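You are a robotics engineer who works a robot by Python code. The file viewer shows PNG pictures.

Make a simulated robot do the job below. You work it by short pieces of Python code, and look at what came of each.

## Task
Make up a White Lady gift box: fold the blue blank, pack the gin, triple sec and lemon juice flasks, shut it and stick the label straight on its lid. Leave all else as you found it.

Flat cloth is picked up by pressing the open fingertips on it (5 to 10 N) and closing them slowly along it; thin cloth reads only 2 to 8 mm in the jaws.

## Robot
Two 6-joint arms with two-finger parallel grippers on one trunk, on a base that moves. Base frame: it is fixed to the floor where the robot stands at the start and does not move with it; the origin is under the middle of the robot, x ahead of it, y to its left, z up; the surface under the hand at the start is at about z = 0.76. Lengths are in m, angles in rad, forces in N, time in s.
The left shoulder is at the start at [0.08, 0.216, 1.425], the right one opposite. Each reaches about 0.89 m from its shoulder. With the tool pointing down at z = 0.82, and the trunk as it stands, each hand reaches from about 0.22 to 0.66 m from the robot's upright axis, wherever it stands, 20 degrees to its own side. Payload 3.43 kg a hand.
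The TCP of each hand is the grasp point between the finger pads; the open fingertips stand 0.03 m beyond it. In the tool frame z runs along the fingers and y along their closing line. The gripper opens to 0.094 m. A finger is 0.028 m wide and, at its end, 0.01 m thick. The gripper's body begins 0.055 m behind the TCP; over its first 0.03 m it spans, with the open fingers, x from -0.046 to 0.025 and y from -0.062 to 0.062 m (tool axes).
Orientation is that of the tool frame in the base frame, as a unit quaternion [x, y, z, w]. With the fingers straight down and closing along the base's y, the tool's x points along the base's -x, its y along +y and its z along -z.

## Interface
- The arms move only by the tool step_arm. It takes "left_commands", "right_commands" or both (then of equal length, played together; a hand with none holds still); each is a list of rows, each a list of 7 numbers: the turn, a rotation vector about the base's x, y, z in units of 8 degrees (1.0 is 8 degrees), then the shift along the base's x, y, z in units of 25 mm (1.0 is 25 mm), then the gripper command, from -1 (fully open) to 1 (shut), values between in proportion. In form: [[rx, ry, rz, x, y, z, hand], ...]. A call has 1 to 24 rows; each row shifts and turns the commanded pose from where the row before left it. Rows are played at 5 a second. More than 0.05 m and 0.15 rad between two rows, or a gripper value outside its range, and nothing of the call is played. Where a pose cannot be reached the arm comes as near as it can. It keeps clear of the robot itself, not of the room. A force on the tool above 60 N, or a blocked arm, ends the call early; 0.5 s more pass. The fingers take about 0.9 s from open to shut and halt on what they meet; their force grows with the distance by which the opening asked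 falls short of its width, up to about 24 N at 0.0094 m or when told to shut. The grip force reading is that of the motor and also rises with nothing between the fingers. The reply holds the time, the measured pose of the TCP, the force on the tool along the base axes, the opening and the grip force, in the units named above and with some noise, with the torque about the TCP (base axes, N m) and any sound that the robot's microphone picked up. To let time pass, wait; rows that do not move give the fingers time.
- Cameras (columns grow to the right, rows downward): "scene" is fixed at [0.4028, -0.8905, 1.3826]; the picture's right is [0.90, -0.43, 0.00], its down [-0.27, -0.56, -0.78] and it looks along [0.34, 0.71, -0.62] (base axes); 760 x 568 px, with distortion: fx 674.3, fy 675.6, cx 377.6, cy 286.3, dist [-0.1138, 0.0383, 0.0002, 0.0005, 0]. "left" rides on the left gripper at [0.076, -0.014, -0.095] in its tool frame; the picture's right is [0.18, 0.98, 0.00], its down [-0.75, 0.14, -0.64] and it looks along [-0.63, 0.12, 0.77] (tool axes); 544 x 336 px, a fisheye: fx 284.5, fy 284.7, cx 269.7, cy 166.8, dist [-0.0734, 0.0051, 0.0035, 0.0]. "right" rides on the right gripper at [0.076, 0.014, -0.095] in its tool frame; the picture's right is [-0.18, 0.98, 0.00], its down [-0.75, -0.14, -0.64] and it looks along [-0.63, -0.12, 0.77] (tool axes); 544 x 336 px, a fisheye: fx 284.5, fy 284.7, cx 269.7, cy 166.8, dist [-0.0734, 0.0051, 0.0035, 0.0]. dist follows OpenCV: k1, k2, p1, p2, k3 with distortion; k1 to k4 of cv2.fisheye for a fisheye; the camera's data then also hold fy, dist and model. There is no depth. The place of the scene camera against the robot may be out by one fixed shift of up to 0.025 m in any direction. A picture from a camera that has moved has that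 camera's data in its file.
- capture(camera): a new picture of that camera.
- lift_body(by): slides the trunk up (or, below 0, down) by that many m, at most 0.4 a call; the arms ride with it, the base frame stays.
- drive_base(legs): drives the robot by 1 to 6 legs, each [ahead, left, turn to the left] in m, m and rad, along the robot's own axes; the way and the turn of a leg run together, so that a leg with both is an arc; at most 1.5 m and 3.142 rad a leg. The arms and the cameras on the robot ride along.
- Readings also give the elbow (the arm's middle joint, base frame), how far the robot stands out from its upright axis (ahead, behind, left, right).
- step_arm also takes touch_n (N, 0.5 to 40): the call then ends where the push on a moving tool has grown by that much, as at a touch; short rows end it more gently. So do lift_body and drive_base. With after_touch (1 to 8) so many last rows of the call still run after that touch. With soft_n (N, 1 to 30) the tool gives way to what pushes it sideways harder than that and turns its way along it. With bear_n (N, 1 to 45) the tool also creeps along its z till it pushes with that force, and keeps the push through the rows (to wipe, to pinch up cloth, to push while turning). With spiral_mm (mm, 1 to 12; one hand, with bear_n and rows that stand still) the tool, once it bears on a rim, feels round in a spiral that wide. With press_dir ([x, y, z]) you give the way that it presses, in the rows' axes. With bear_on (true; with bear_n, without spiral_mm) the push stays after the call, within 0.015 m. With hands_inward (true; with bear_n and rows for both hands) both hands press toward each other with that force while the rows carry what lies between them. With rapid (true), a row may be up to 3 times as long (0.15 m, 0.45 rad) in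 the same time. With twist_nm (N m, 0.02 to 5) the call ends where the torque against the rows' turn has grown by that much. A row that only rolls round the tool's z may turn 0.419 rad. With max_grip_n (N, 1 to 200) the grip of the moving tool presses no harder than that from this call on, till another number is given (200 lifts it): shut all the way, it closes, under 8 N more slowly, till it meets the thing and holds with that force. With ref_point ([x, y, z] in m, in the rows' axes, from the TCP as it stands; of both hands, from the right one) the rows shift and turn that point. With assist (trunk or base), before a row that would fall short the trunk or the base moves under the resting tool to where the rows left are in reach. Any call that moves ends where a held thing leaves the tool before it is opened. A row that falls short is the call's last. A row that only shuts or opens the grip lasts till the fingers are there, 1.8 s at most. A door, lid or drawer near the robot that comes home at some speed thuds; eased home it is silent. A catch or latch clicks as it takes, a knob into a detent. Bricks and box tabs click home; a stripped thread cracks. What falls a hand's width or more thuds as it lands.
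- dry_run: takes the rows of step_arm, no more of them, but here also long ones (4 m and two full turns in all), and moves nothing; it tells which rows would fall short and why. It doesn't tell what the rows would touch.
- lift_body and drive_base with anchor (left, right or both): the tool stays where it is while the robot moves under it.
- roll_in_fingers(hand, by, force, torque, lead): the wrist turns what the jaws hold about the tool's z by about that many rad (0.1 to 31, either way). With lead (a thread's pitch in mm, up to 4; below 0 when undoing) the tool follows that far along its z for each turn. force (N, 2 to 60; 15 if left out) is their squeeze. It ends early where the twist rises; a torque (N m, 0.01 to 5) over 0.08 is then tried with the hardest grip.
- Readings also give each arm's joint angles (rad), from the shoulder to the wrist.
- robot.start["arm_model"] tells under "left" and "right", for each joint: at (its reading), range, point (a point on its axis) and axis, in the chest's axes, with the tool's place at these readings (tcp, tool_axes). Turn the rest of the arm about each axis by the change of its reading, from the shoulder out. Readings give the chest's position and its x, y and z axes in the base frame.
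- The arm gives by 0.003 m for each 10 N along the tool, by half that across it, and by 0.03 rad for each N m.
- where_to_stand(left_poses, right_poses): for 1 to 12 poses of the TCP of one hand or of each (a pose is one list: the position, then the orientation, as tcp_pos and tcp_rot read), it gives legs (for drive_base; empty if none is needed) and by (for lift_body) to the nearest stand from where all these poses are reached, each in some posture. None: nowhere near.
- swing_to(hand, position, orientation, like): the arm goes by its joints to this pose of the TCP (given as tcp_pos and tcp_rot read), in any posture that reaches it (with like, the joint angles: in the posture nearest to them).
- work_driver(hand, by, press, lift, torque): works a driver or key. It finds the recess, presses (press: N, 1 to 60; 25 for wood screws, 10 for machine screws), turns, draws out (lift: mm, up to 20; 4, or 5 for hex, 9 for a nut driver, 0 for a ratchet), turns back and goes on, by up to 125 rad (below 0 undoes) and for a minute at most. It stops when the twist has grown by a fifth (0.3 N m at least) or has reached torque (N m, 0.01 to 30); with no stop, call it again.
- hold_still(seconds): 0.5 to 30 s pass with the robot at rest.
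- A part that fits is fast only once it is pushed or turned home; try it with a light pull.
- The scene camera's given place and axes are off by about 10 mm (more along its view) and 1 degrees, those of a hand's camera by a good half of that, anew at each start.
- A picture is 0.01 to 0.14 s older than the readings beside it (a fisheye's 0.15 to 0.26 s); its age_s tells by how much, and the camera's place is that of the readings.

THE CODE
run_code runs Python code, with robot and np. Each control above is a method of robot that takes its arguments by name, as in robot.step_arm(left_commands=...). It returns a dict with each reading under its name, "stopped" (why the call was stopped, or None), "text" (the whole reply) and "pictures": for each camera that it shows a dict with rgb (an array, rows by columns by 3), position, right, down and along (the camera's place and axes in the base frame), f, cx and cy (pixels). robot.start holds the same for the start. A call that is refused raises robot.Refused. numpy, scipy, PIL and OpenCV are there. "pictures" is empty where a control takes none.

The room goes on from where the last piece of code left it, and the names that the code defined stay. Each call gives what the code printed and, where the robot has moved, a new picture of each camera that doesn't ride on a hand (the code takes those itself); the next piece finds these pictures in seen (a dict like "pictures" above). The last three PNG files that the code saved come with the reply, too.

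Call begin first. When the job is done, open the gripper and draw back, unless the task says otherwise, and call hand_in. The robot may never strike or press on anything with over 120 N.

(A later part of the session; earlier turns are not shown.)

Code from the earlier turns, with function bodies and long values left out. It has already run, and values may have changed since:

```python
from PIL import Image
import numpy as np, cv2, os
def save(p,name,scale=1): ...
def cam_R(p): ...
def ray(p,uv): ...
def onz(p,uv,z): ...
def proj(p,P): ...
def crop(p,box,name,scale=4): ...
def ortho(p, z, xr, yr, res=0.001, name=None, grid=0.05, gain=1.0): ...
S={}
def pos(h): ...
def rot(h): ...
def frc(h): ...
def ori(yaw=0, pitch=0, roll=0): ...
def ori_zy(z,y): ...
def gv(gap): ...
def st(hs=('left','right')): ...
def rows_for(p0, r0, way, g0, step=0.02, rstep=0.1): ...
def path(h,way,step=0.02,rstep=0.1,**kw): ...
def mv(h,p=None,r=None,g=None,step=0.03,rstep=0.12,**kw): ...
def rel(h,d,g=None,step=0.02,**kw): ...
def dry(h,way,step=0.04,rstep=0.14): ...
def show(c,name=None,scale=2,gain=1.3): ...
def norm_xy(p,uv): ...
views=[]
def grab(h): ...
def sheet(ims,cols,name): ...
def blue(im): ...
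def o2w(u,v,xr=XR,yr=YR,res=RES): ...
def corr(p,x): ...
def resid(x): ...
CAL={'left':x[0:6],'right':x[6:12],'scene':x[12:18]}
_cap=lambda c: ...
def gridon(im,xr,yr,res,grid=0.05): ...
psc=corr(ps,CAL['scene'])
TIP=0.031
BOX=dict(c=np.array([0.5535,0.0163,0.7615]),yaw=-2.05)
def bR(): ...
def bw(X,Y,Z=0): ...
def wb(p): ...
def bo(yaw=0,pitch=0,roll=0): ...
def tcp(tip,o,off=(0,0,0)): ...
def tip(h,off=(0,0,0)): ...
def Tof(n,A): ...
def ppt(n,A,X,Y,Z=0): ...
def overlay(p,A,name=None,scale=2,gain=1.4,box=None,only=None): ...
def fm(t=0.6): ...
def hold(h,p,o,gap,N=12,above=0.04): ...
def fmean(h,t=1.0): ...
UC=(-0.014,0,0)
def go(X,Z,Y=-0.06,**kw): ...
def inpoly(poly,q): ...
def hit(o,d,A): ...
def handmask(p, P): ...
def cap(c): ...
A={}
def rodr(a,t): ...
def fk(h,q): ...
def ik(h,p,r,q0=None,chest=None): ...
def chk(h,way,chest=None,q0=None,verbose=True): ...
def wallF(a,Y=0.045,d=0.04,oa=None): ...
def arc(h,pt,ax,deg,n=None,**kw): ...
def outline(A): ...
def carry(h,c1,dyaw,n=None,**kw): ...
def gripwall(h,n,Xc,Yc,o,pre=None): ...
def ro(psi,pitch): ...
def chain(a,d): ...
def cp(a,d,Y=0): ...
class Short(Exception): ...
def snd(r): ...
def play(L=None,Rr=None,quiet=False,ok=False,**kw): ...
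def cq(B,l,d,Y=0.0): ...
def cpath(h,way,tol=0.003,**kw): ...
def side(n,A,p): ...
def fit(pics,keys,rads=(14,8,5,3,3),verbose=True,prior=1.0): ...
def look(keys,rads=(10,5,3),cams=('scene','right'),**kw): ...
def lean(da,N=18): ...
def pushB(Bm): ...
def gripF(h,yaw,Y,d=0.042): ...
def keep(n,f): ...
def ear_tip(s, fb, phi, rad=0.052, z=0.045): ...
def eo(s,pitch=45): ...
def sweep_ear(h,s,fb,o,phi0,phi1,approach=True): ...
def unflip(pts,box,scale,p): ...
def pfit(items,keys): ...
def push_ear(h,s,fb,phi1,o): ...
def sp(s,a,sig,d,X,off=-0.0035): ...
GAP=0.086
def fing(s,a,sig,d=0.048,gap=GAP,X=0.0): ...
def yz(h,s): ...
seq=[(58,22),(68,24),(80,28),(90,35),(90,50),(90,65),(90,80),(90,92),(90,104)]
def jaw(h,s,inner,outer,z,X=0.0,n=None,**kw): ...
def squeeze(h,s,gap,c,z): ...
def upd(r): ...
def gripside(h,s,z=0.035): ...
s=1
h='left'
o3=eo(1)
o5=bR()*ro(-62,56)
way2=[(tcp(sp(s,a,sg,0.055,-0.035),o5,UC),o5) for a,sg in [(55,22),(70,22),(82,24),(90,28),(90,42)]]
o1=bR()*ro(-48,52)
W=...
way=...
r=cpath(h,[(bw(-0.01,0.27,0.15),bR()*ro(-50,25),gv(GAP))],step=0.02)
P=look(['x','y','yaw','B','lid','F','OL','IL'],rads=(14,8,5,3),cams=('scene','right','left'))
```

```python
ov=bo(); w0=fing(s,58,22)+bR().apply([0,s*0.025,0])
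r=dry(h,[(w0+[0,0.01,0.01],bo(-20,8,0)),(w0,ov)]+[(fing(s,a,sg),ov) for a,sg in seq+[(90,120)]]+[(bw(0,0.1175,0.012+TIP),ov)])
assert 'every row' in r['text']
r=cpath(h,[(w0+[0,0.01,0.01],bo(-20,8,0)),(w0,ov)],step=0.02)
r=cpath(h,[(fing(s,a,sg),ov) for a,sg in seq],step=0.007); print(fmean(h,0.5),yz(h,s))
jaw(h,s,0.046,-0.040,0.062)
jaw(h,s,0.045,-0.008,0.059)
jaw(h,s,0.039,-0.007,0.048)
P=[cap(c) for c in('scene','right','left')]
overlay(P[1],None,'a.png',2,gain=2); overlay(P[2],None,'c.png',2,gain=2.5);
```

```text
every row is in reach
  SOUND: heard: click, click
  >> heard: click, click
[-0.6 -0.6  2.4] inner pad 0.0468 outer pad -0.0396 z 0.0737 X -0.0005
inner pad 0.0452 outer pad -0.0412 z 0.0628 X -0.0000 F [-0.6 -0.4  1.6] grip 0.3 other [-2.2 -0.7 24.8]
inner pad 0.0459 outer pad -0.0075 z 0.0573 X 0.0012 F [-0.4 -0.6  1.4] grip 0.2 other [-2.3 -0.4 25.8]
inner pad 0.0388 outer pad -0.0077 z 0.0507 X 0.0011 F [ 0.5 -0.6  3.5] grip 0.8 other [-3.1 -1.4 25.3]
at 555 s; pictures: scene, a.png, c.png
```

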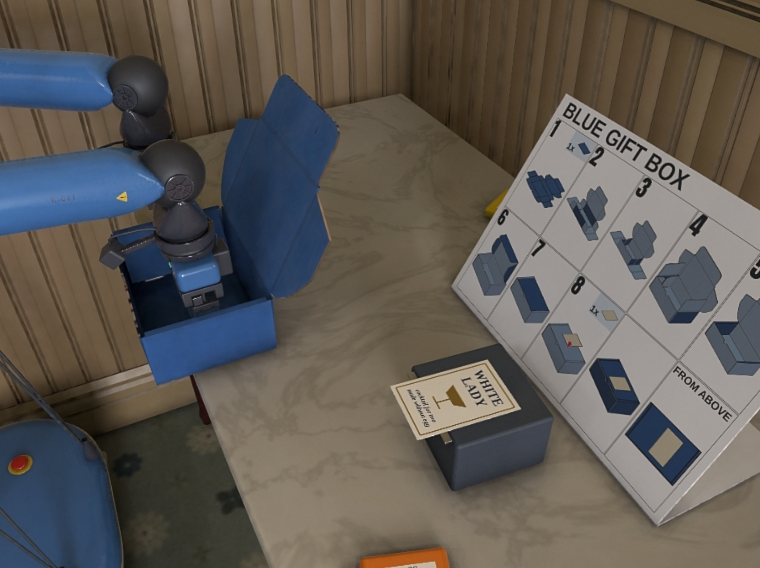

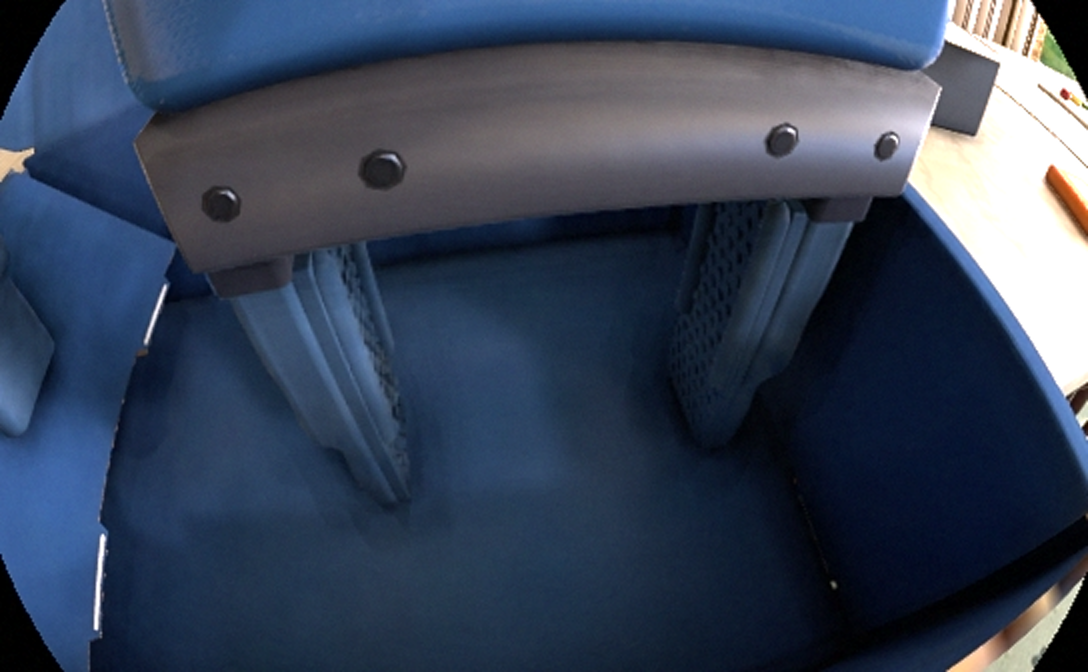

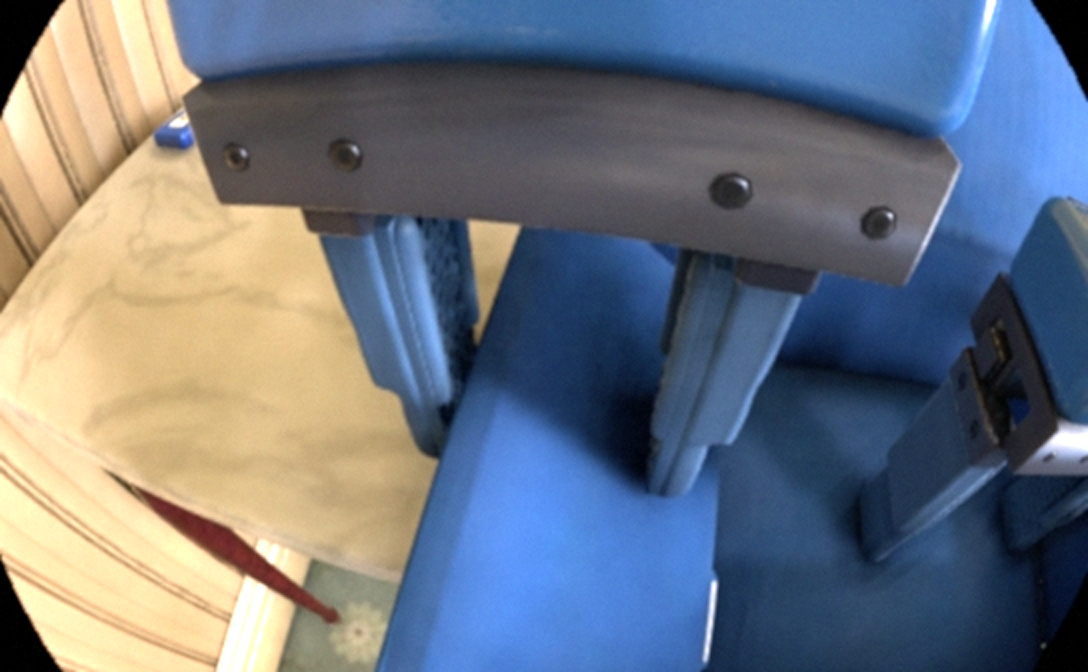

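```python
jaw(h,s,0.034,-0.006,0.036)
jaw(h,s,0.034,-0.006,0.022)
jaw(h,s,0.034,-0.006,0.011)
jaw(h,s,0.027,-0.004,0.011)
r=squeeze(h,s,0.024,0.0095,0.012)
r=squeeze(h,s,0.019,0.0075,0.013)
r=squeeze(h,s,0.0145,0.0055,0.0135)
r=squeeze(h,s,0.0105,0.004,0.0135)
r=squeeze(h,s,0.0065,0.003,0.013)
P=[cap(c) for c in('scene','right','left')]
overlay(P[1],None,'a.png',2,gain=2); overlay(P[2],None,'c.png',2,gain=2.5);
```

```text
inner pad 0.0352 outer pad -0.0051 z 0.0341 X -0.0006 F [ 0.5 -2.4 -0.1] grip 0.9 other [-2.5 -0.2 25.9]
inner pad 0.0336 outer pad -0.0065 z 0.0205 X -0.0026 F [-1.5 -1.3  0.4] grip 1.0 other [-2.6  0.1 24.7]
inner pad 0.0351 outer pad -0.0046 z 0.0125 X 0.0019 F [-0.6 -0.5  1.3] grip 0.6 other [-2.5 -0.7 24.8]
inner pad 0.0286 outer pad -0.0038 z 0.0112 X 0.0012 F [ 0.6 -3.8 -0.1] grip 3.7 other [-3.7  0.4 25.4]
inner pad 0.0230 outer pad -0.0043 z 0.0113 X 0.0005 F [ 3.2 -5.4  2. ] grip 10.6 gap 0.0273
inner pad 0.0188 outer pad -0.0042 z 0.0130 X 0.0005 F [ 3.3 -5.7 -1.1] grip 8.9 gap 0.023
inner pad 0.0150 outer pad -0.0039 z 0.0138 X -0.0003 F [ 5.4 -3.6 -1.7] grip 9.1 gap 0.0189
inner pad 0.0130 outer pad -0.0034 z 0.0135 X -0.0003 F [ 3.9 -4.1 -1.3] grip 13.7 gap 0.0164
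inner pad 0.0096 outer pad -0.0034 z 0.0142 X 0.0001 F [ 3.6 -4.5  2. ] grip 15.5 gap 0.013
at 568 s; pictures: scene, a.png, c.png
```

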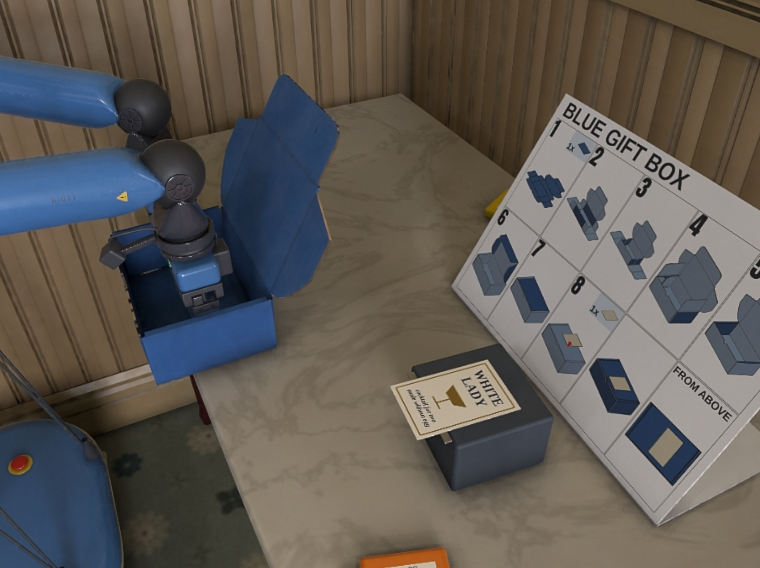

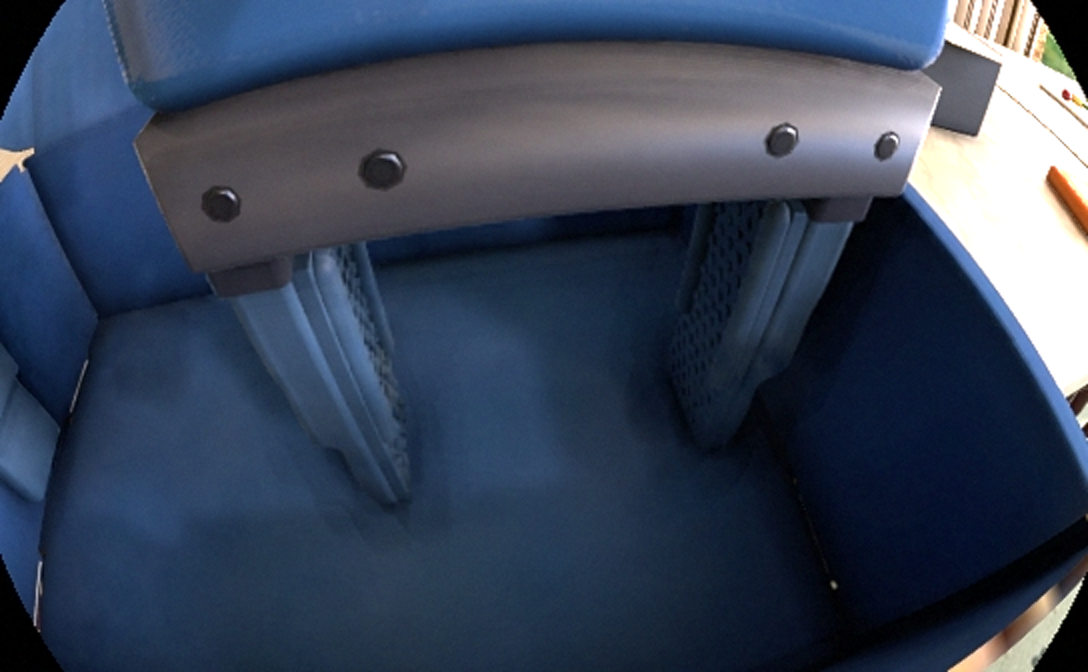

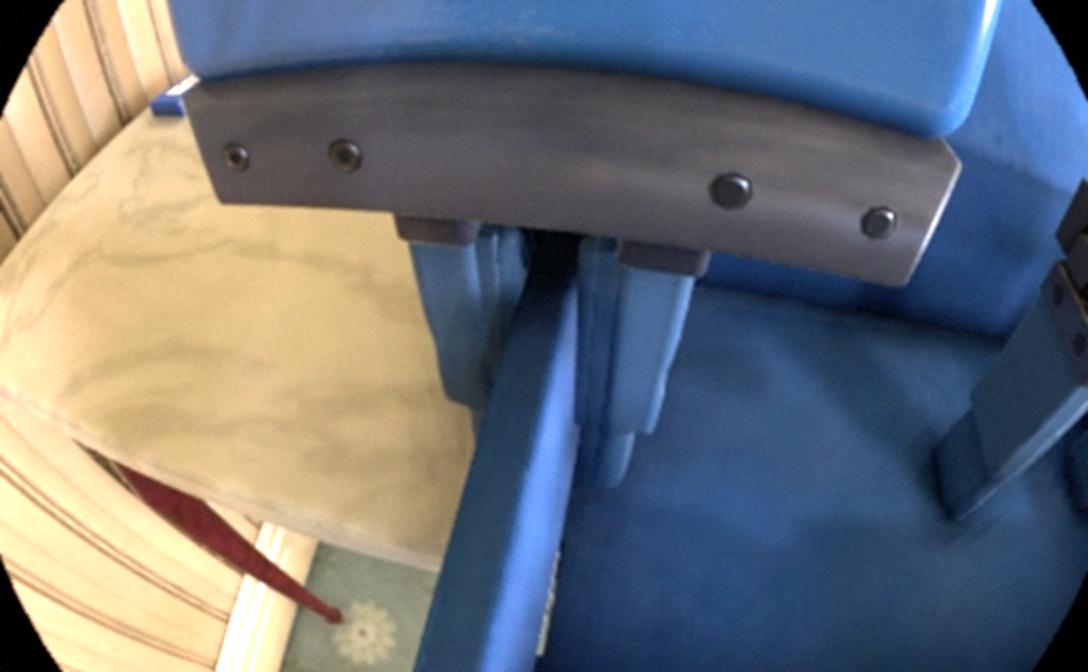

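```python
def both(name,box1=(380,40,544,230)):
    pr=cap('right'); pl=cap('left')
    a=overlay(pr,None,None,4,gain=2.5,box=(440,0,544,220)); b=overlay(pl,None,None,4,gain=2.5,box=(200,0,340,220)); c=overlay(pr,None,None,4,gain=3.5,box=(60,0,200,220))
    Image.fromarray(np.concatenate([a,b,c],1)).save(name)
both('a.png')
r=mv(h,g=gv(0.018)); print(fmean(h),S[h+'_finger_force'],yz(h,s))
r=mv(h,g=gv(0.028)); print(fmean(h),S[h+'_finger_force'],yz(h,s))
both('b.png')
r=cpath(h,[(bw(0,0.1175,0.035+TIP),bo())],step=0.008)
r=mv(h,g=gv(0.008)); print(fmean(h),S[h+'_finger_force'],yz(h,s))
r=mv(h,g=gv(0.028)); print(fmean(h),S[h+'_finger_force'],yz(h,s))
both('c.png')
```

```text
SOUND: heard: click, click
  >> heard: click, click
[ 0.5 -0.2  0.4] 0.1 inner pad 0.0121 outer pad -0.0062 z 0.0146 X -0.0006
[ 0.3  0.5 -0.3] 0.2 inner pad 0.0178 outer pad -0.0102 z 0.0137 X -0.0011
[-0.2 -5.3 -0.4] 14.9 inner pad 0.0095 outer pad -0.0041 z 0.0341 X -0.0012
[-0.4  0.5  0.7] 0.1 inner pad 0.0173 outer pad -0.0112 z 0.0340 X -0.0009
at 578 s; pictures: scene, a.png, b.png, c.png
```

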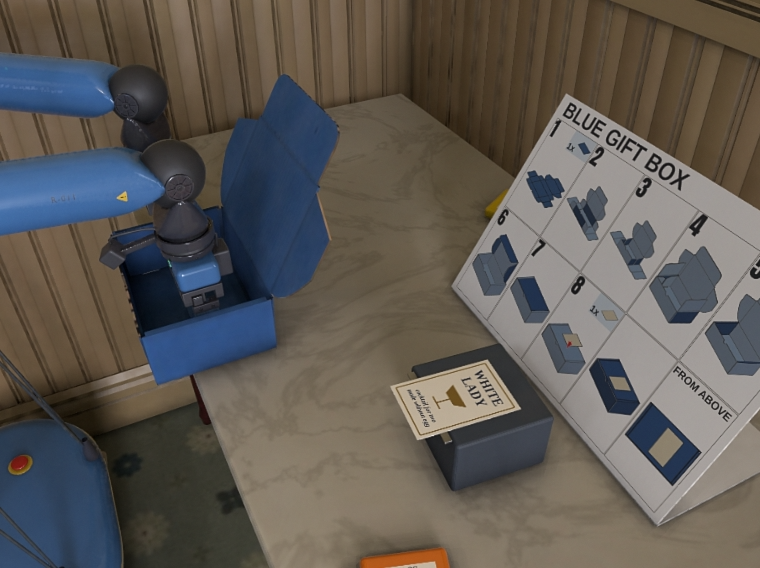

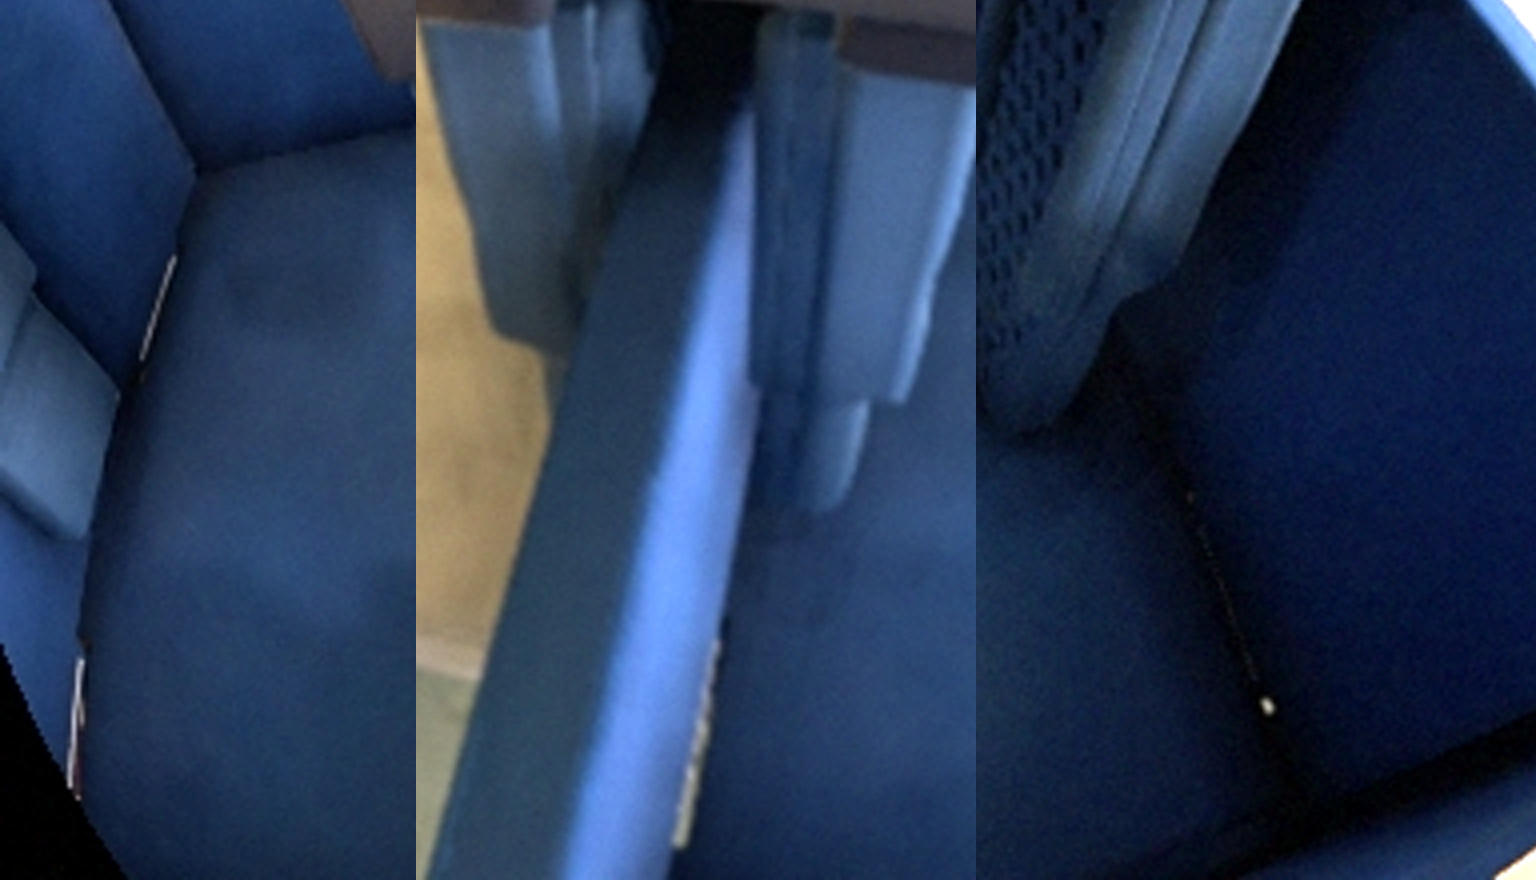

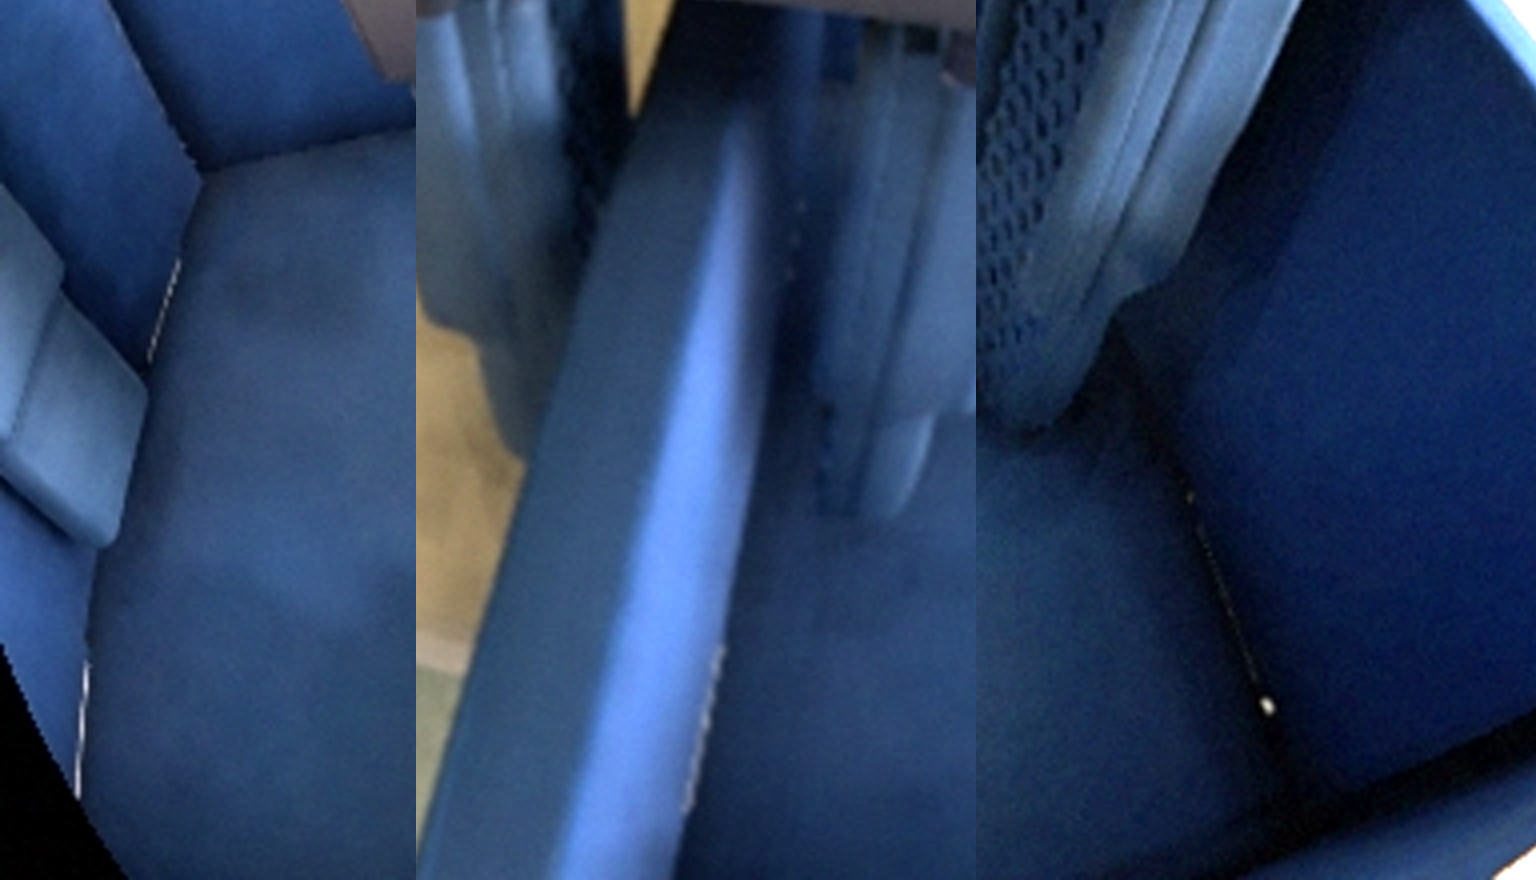

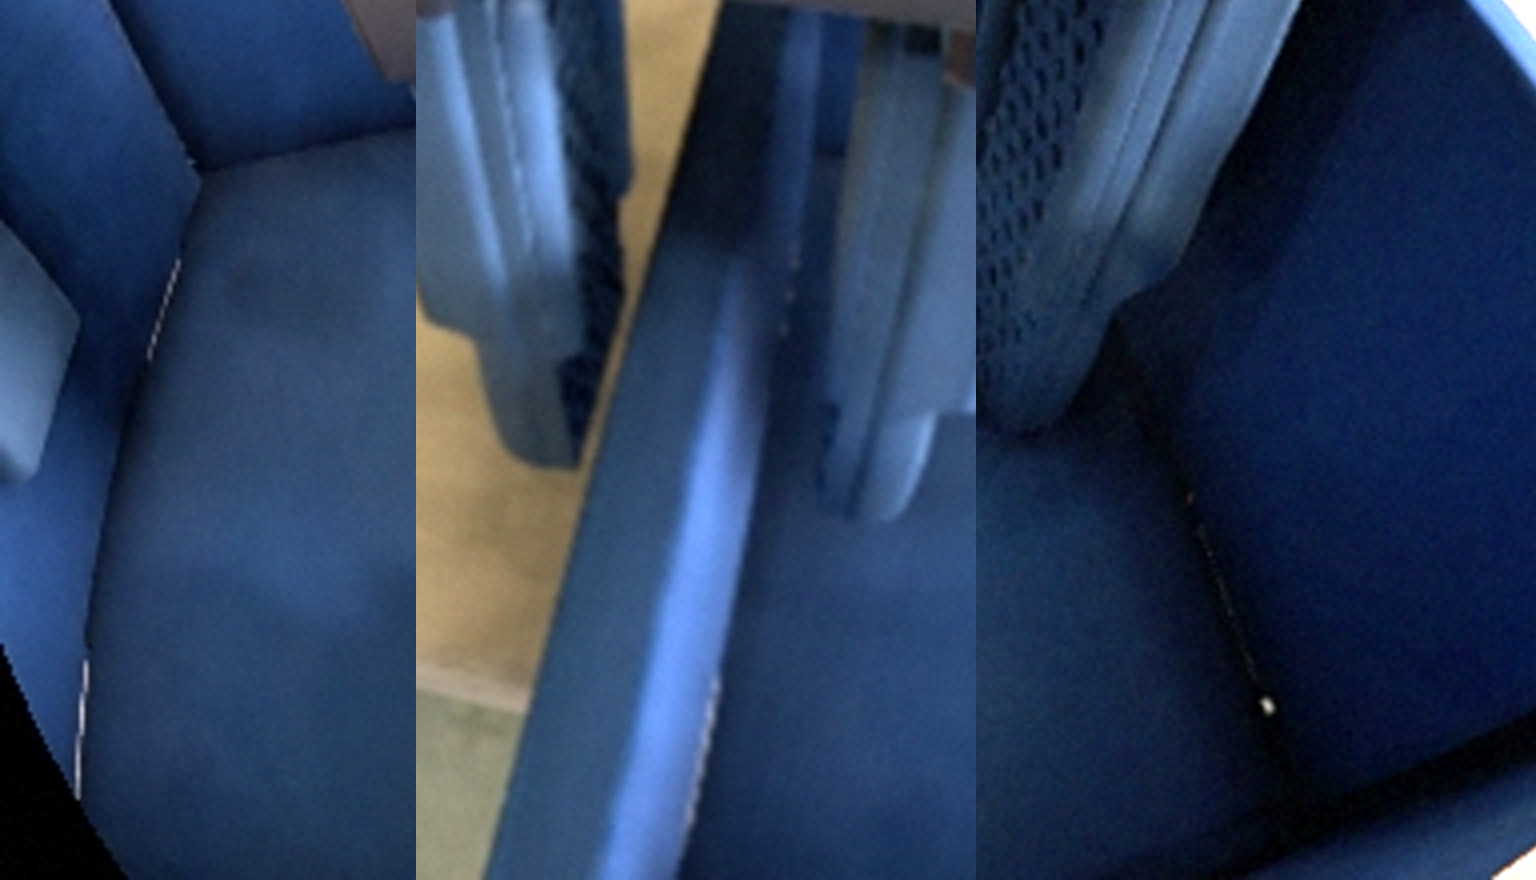

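```python
r=cpath(h,[(bw(0,0.1175,0.10+TIP),bo())],step=0.012); r=mv(h,g=1.0)
r=cpath(h,[(bw(0.01,0.1172,0.088+TIP),bo())],step=0.006)
f0=fmean(h)
for k in range(14):
    r=play(L=[[0,0,0,0,0,-0.04,1.0],[0,0,0,0,0,0,1.0],[0,0,0,0,0,0,1.0],[0,0,0,0,0,0,1.0]]); f=frc(h)
    print(round(wb(tip(h))[2],4),f)
    if f[2]>10: break
both('a.png')
r=rel(h,(0,0,0.02),step=0.005); upd(robot.hold_still(seconds=1)); both('b.png')
```

```text
0.0869 [ 0.1 -0.5  0.3]
0.0839 [ 0.1 -0.1  0.1]
0.0834 [0.7 0.1 0.3]
0.0823 [0.5 0.4 0.1]
0.0829 [-0.2  0.2  0.1]
0.0809 [ 0.   0.5 -0.3]
0.0795 [-0.1 -0.3  0.6]
0.079 [-0.6  0.2  1.4]
0.0788 [-1.4  1.5  4.9]
0.0788 [-1.9 -0.1  4.1]
0.0794 [-1.7  1.1  7.6]
0.0792 [-0.5  0.2 10.8]
at 595 s; pictures: scene, a.png, b.png
```

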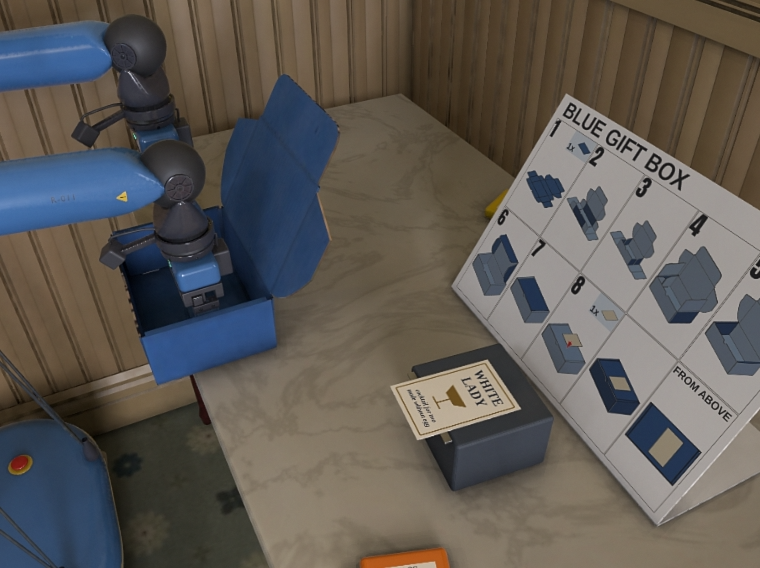

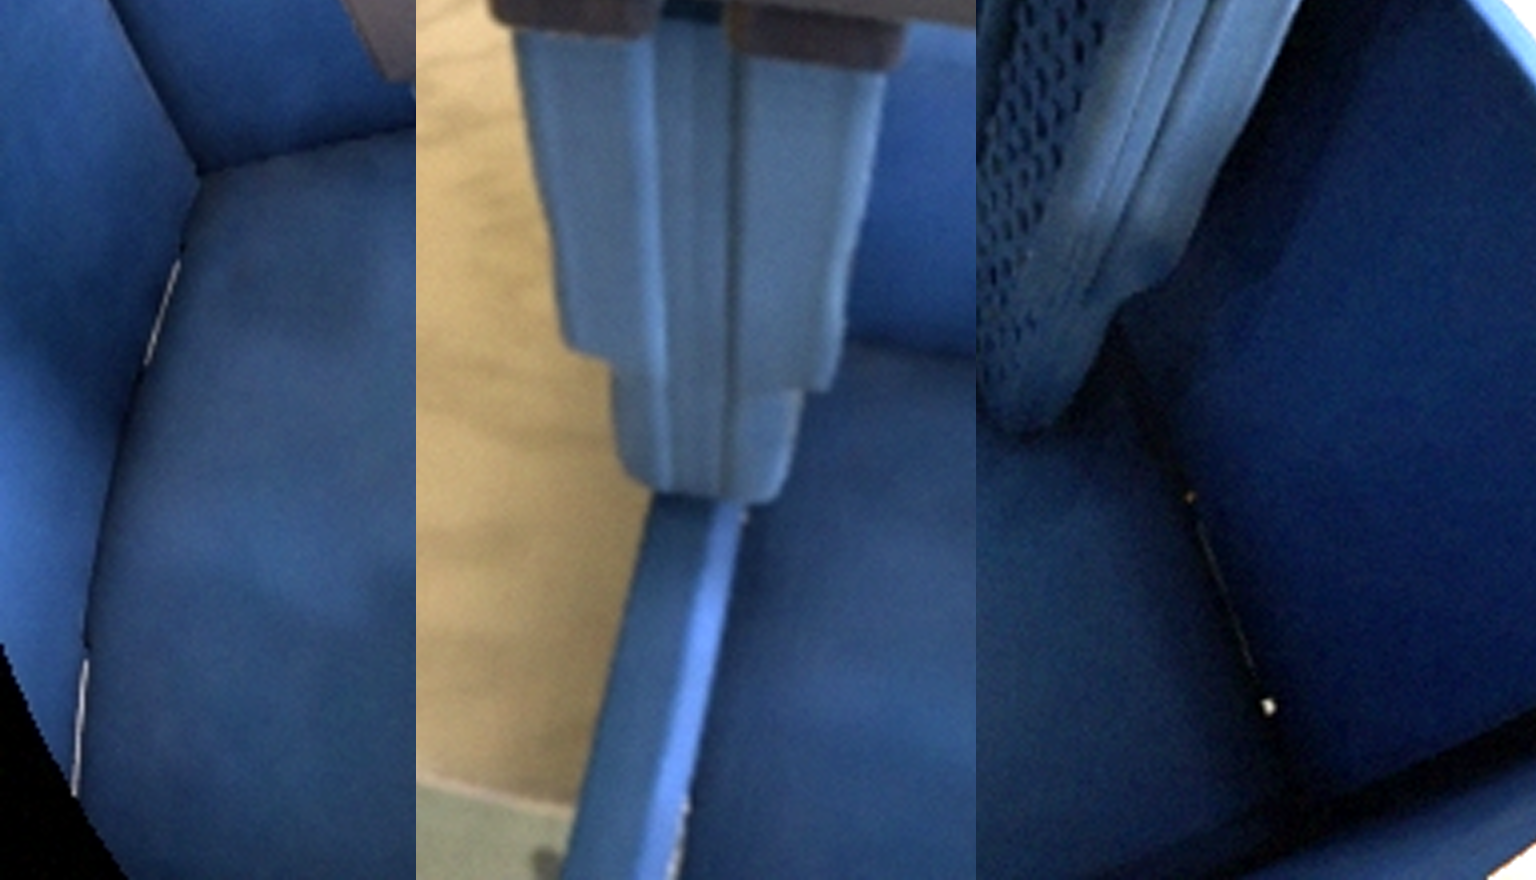

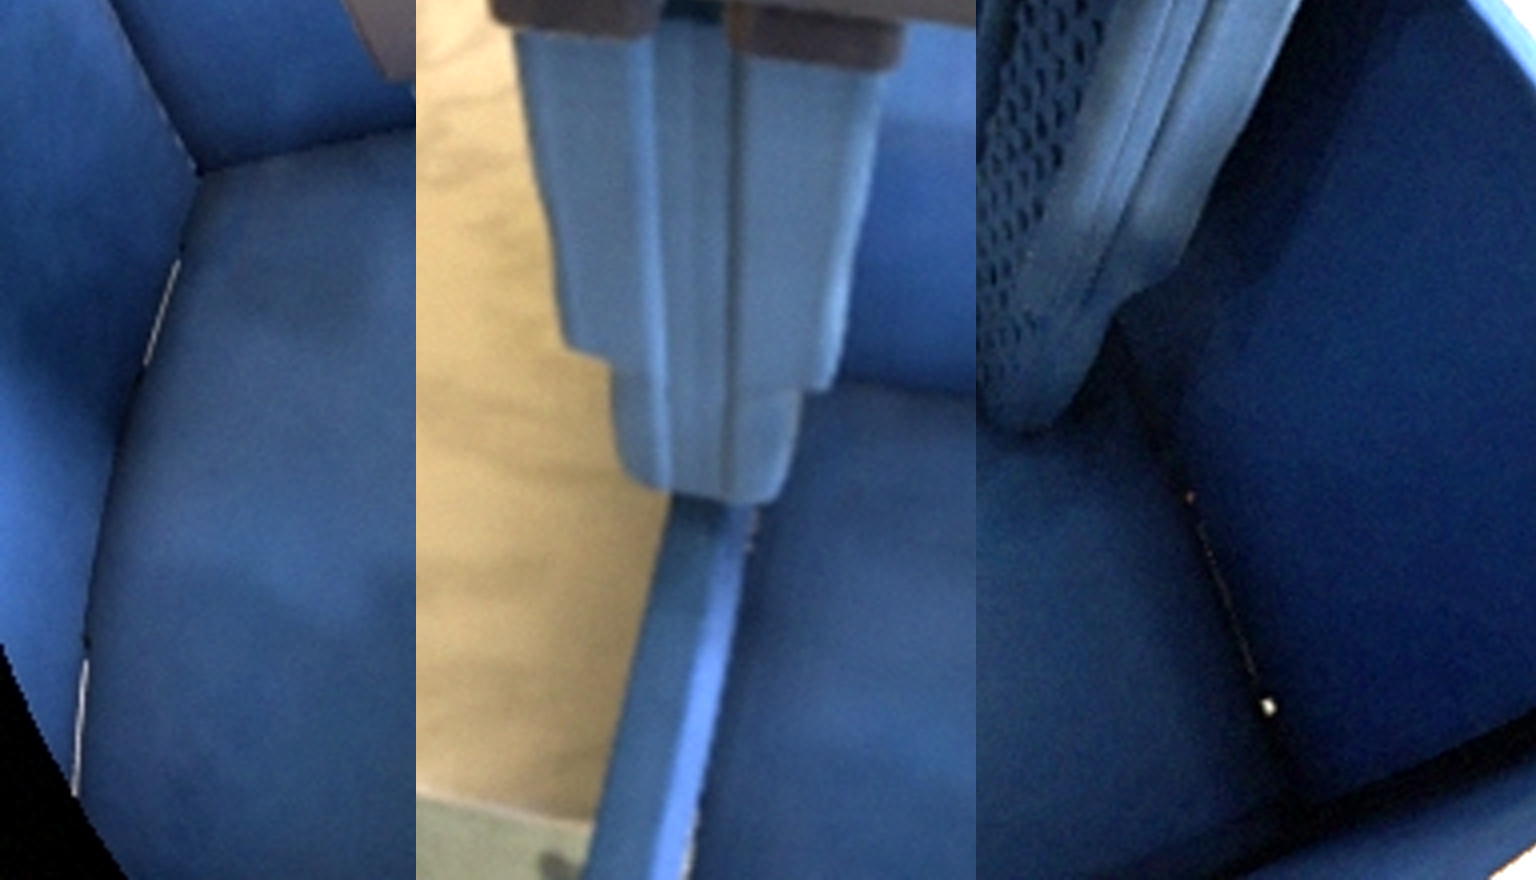

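```python
A.update(OL=90,SL=90,IL=90,FL=90,BL=90)
r=rel('right',(0,0,0.11),step=0.012)
r=cpath('right',[((0.45,-0.36,0.92),ori(0,5,0),-1)],step=0.025)
P=look(['x','y','yaw','B','lid','F','OL','OR'],rads=(5,3),cams=('scene','right','left'))
gripside('left',1)
r=carry('left',np.array([0.535,-0.12,0]),-BOX['yaw'])
r=mv('left',g=gv(0.045)); r=rel('left',(0,0,0.08),step=0.015)
r=cpath('left',[((0.55,0.12,0.92),ori(0,5,0),-1),((0.69,0.28,0.89),ori(0,12,0))],step=0.025)
r=cpath('right',[((0.50,-0.58,0.89),ori(0,5,0))],step=0.025)
upd(robot.hold_still(seconds=0.6))
P=look(['x','y','yaw','B','lid','F','OL','OR'],rads=(8,5,3),cams=('scene',))
pg=show('left','a.png',2); pt=show('right','b.png',2)
```

```text
fit {'x': 469.1, 'y': -144.2, 'yaw': 0.4, 'B': 84.9, 'lid': -23.3, 'F': 87.9, 'OL': 87.9, 'OR': 90.1} med 0.28 {'base': 1, 'F': 21, 'B': 12, 'lid': 3, 'T': 43, 'DL': 21, 'FR': 10, 'BR': 11, 'OR': 35, 'DR': 29, 'OL': 7, 'SL': 6, 'SR': 2}
left p [ 0.4668 -0.0237  0.8281] z [ 0.  0. -1.] y [-0.01  1.    0.  ] F [-0.1, -0.5, 0.7] gap 0.0138 gf 14.1 q [-0.56  0.29  0.    1.22 -0.   -1.51  0.56]
fit {'x': 533.4, 'y': -118.2, 'yaw': 0.2, 'B': 85.5, 'lid': -24.8, 'F': 91.2, 'OL': 102.2, 'OR': 89.9} med 0.2 {'base': 1, 'F': 1, 'lid': 3, 'T': 43, 'OL': 1, 'DL': 22, 'FR': 1, 'OR': 2, 'DR': 11}
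at 616 s; pictures: scene, a.png, b.png
```

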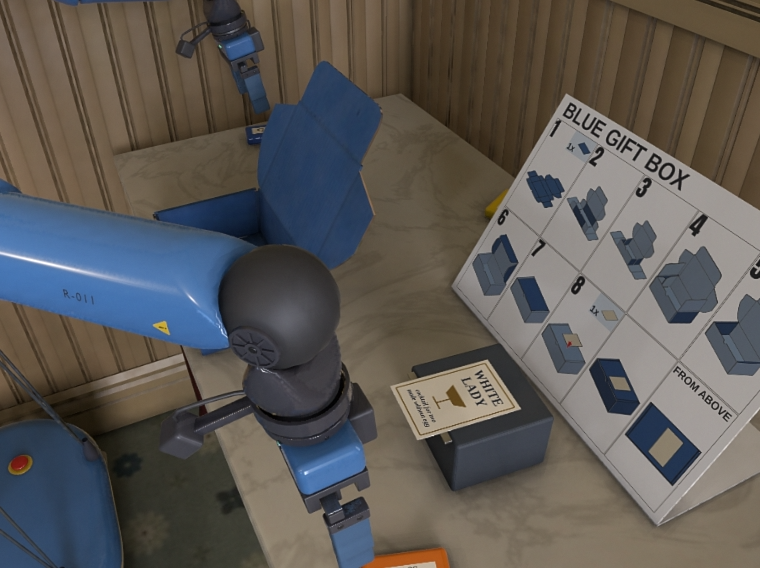

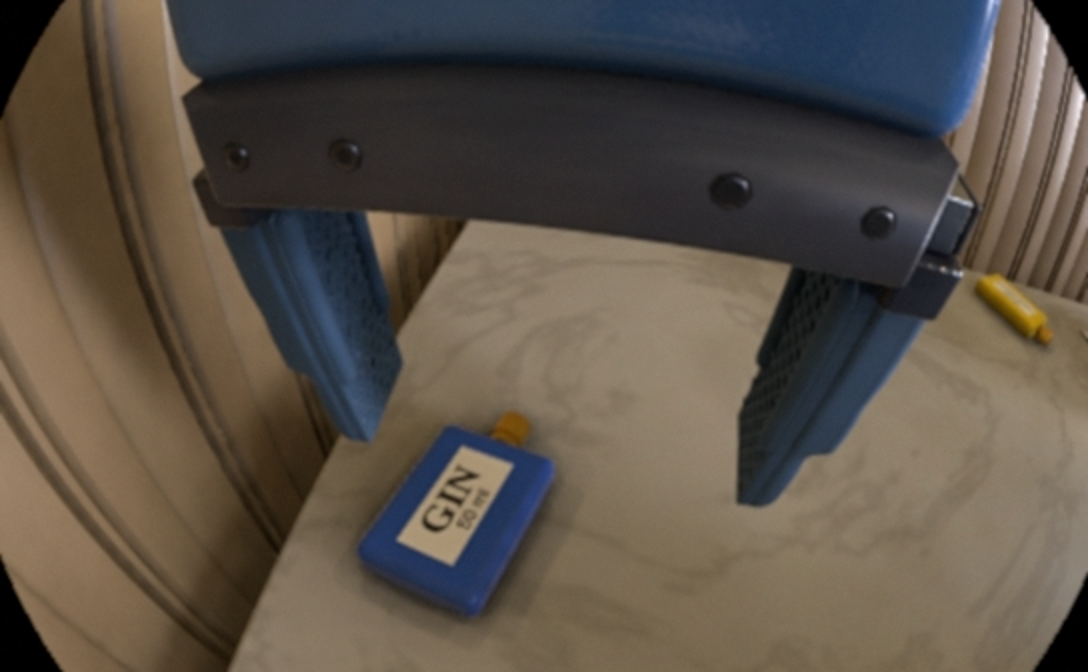

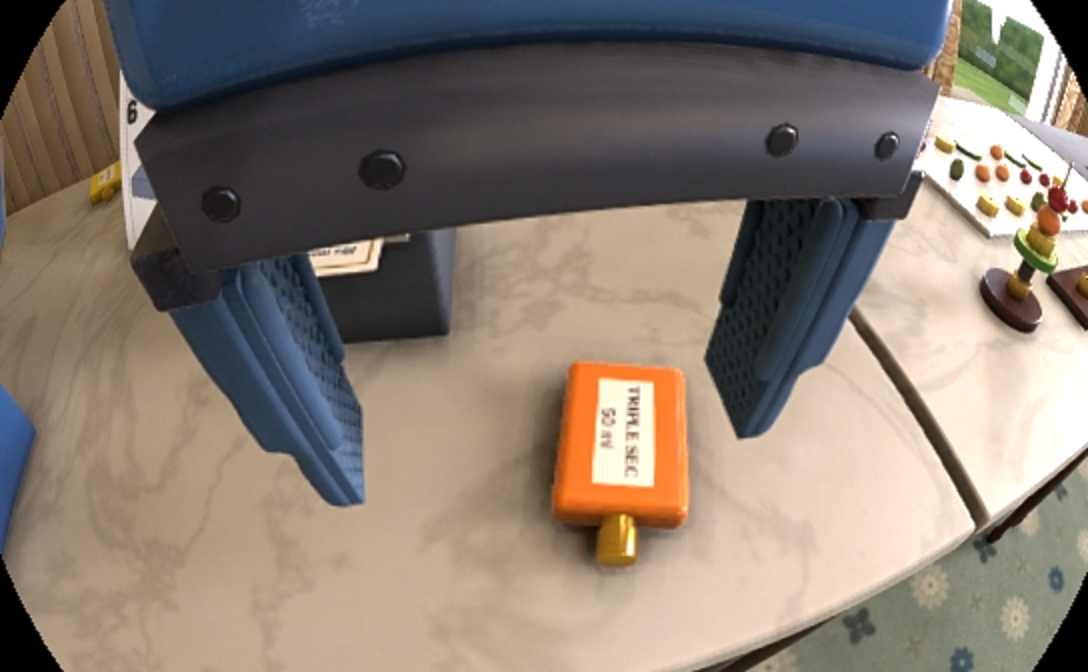

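```python
A.update(OL=90,OR=90,F=88)
def tri(obs):
    M=np.zeros((3,3)); b=np.zeros(3)
    for p,uv in obs:
        d=ray(p,[uv])[0]; Q=np.eye(3)-np.outer(d,d); M+=Q; b+=Q@np.array(p['position'])
    return np.linalg.solve(M,b)
FULL=(0,0,544,336)
v=views[14]; pv=corr(v['p'],CAL['left'])
ims=[ortho(pg,0.779,(0.64,0.82),(0.25,0.42),0.0004,grid=0.02,gain=1.5),ortho(pv,0.779,(0.64,0.82),(0.25,0.42),0.0004,grid=0.02,gain=1.5),ortho(psc,0.779,(0.64,0.82),(0.25,0.42),0.0004,grid=0.02,gain=1.5)]
sheet(ims,3,'a.png')
ortho(pt,0.779,(0.44,0.66),(-0.74,-0.52),0.0003,'b.png',grid=0.02);
```

```text
at 616 s; pictures: a.png, b.png
```

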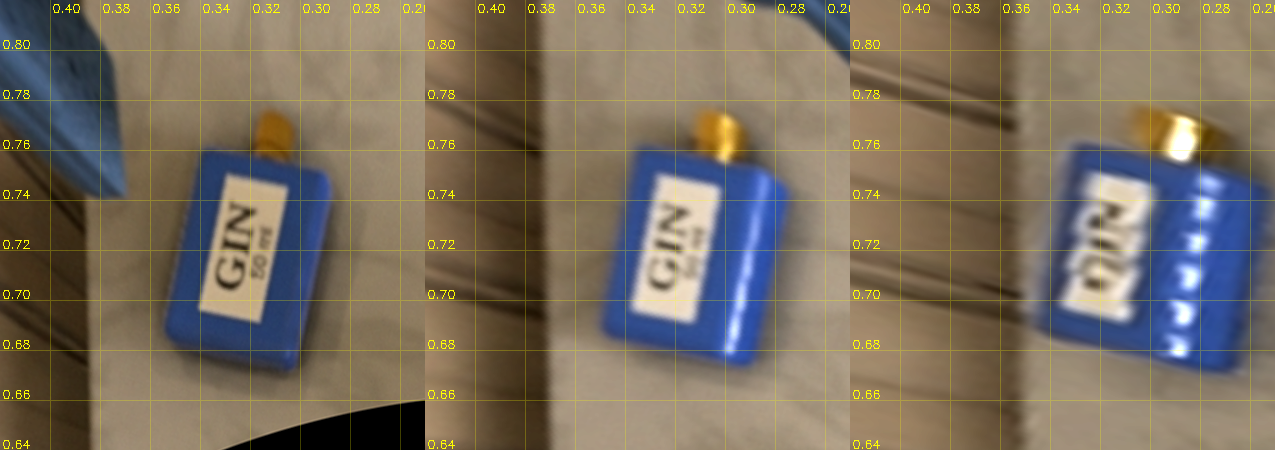

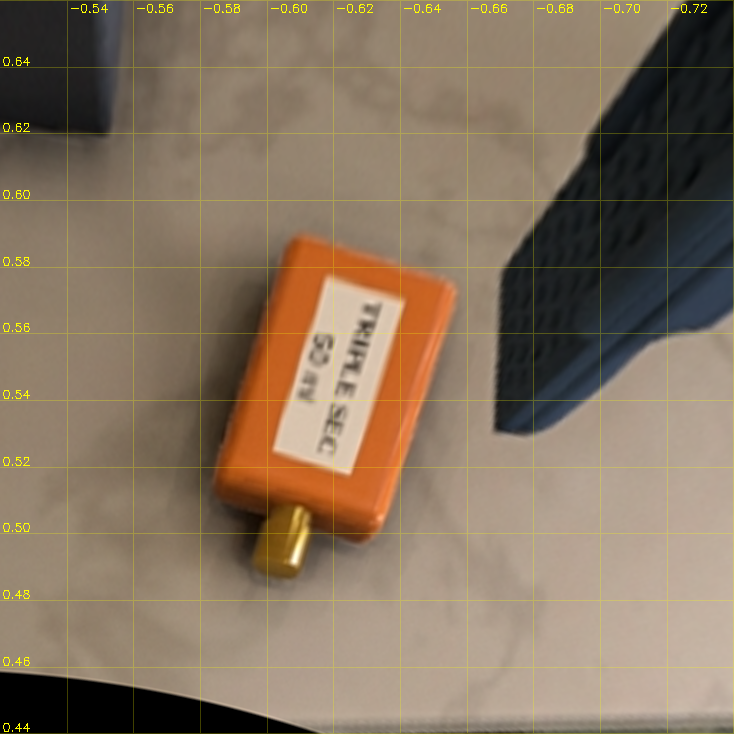

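```python
r=upd(robot.drive_base(legs=[[0.10,0,0]],anchor='both')); snd(r); print(r['stopped'],S['robot x, y, heading'])
r=upd(robot.lift_body(by=-0.055,anchor='both')); snd(r); st(); print(S['chest position'])
FG=dict(c=np.array([0.7205,0.322]),yaw=-11.3); FT=dict(c=np.array([0.547,-0.6215]),yaw=-17)
ZT=0.759
def over(F,z): return np.r_[F['c'],ZT+z+TIP],ori(F['yaw'])
r=cpath('left',[over(FG,0.06)+(gv(0.075),)],step=0.02)
r=cpath('right',[over(FT,0.06)+(gv(0.075),)],step=0.02)
upd(robot.hold_still(seconds=0.6)); pg=cap('left'); pt=cap('right')
sheet([ortho(pg,0.780,(0.64,0.82),(0.24,0.42),0.0003,grid=0.02,gain=1.5),ortho(pt,0.780,(0.46,0.64),(-0.71,-0.53),0.0003,grid=0.02)[:600,:600]][:1]+[ortho(pt,0.780,(0.46,0.64),(-0.71,-0.53),0.0003,grid=0.02)[:600,:600]],2,'a.png') if False else None
ortho(pg,0.780,(0.64,0.82),(0.24,0.42),0.0003,'a.png',grid=0.02,gain=1.5); ortho(pt,0.780,(0.46,0.64),(-0.71,-0.53),0.0003,'b.png',grid=0.02); show('left','c.png');
```

```text
None [0.0993, 0.0034, -0.004]
left p [0.6898 0.2794 0.8896] z [ 0.21  0.   -0.98] y [0. 1. 0.] F [-0.1, 0.6, 0.1] gap 0.0934 gf 0.0 q [ 0.13  0.34  0.    1.5   0.02 -1.63 -0.13]
right p [ 0.4991 -0.5821  0.8913] z [ 0.09  0.   -1.  ] y [-0.  1.  0.] F [-0.3, 0.5, -0.5] gap 0.0933 gf 0.1 q [ 0.88  0.34  0.    1.51  0.07 -1.79 -0.87]
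[0.1003, 0.0001, 1.3713]
at 623 s; pictures: scene, a.png, b.png, c.png
```

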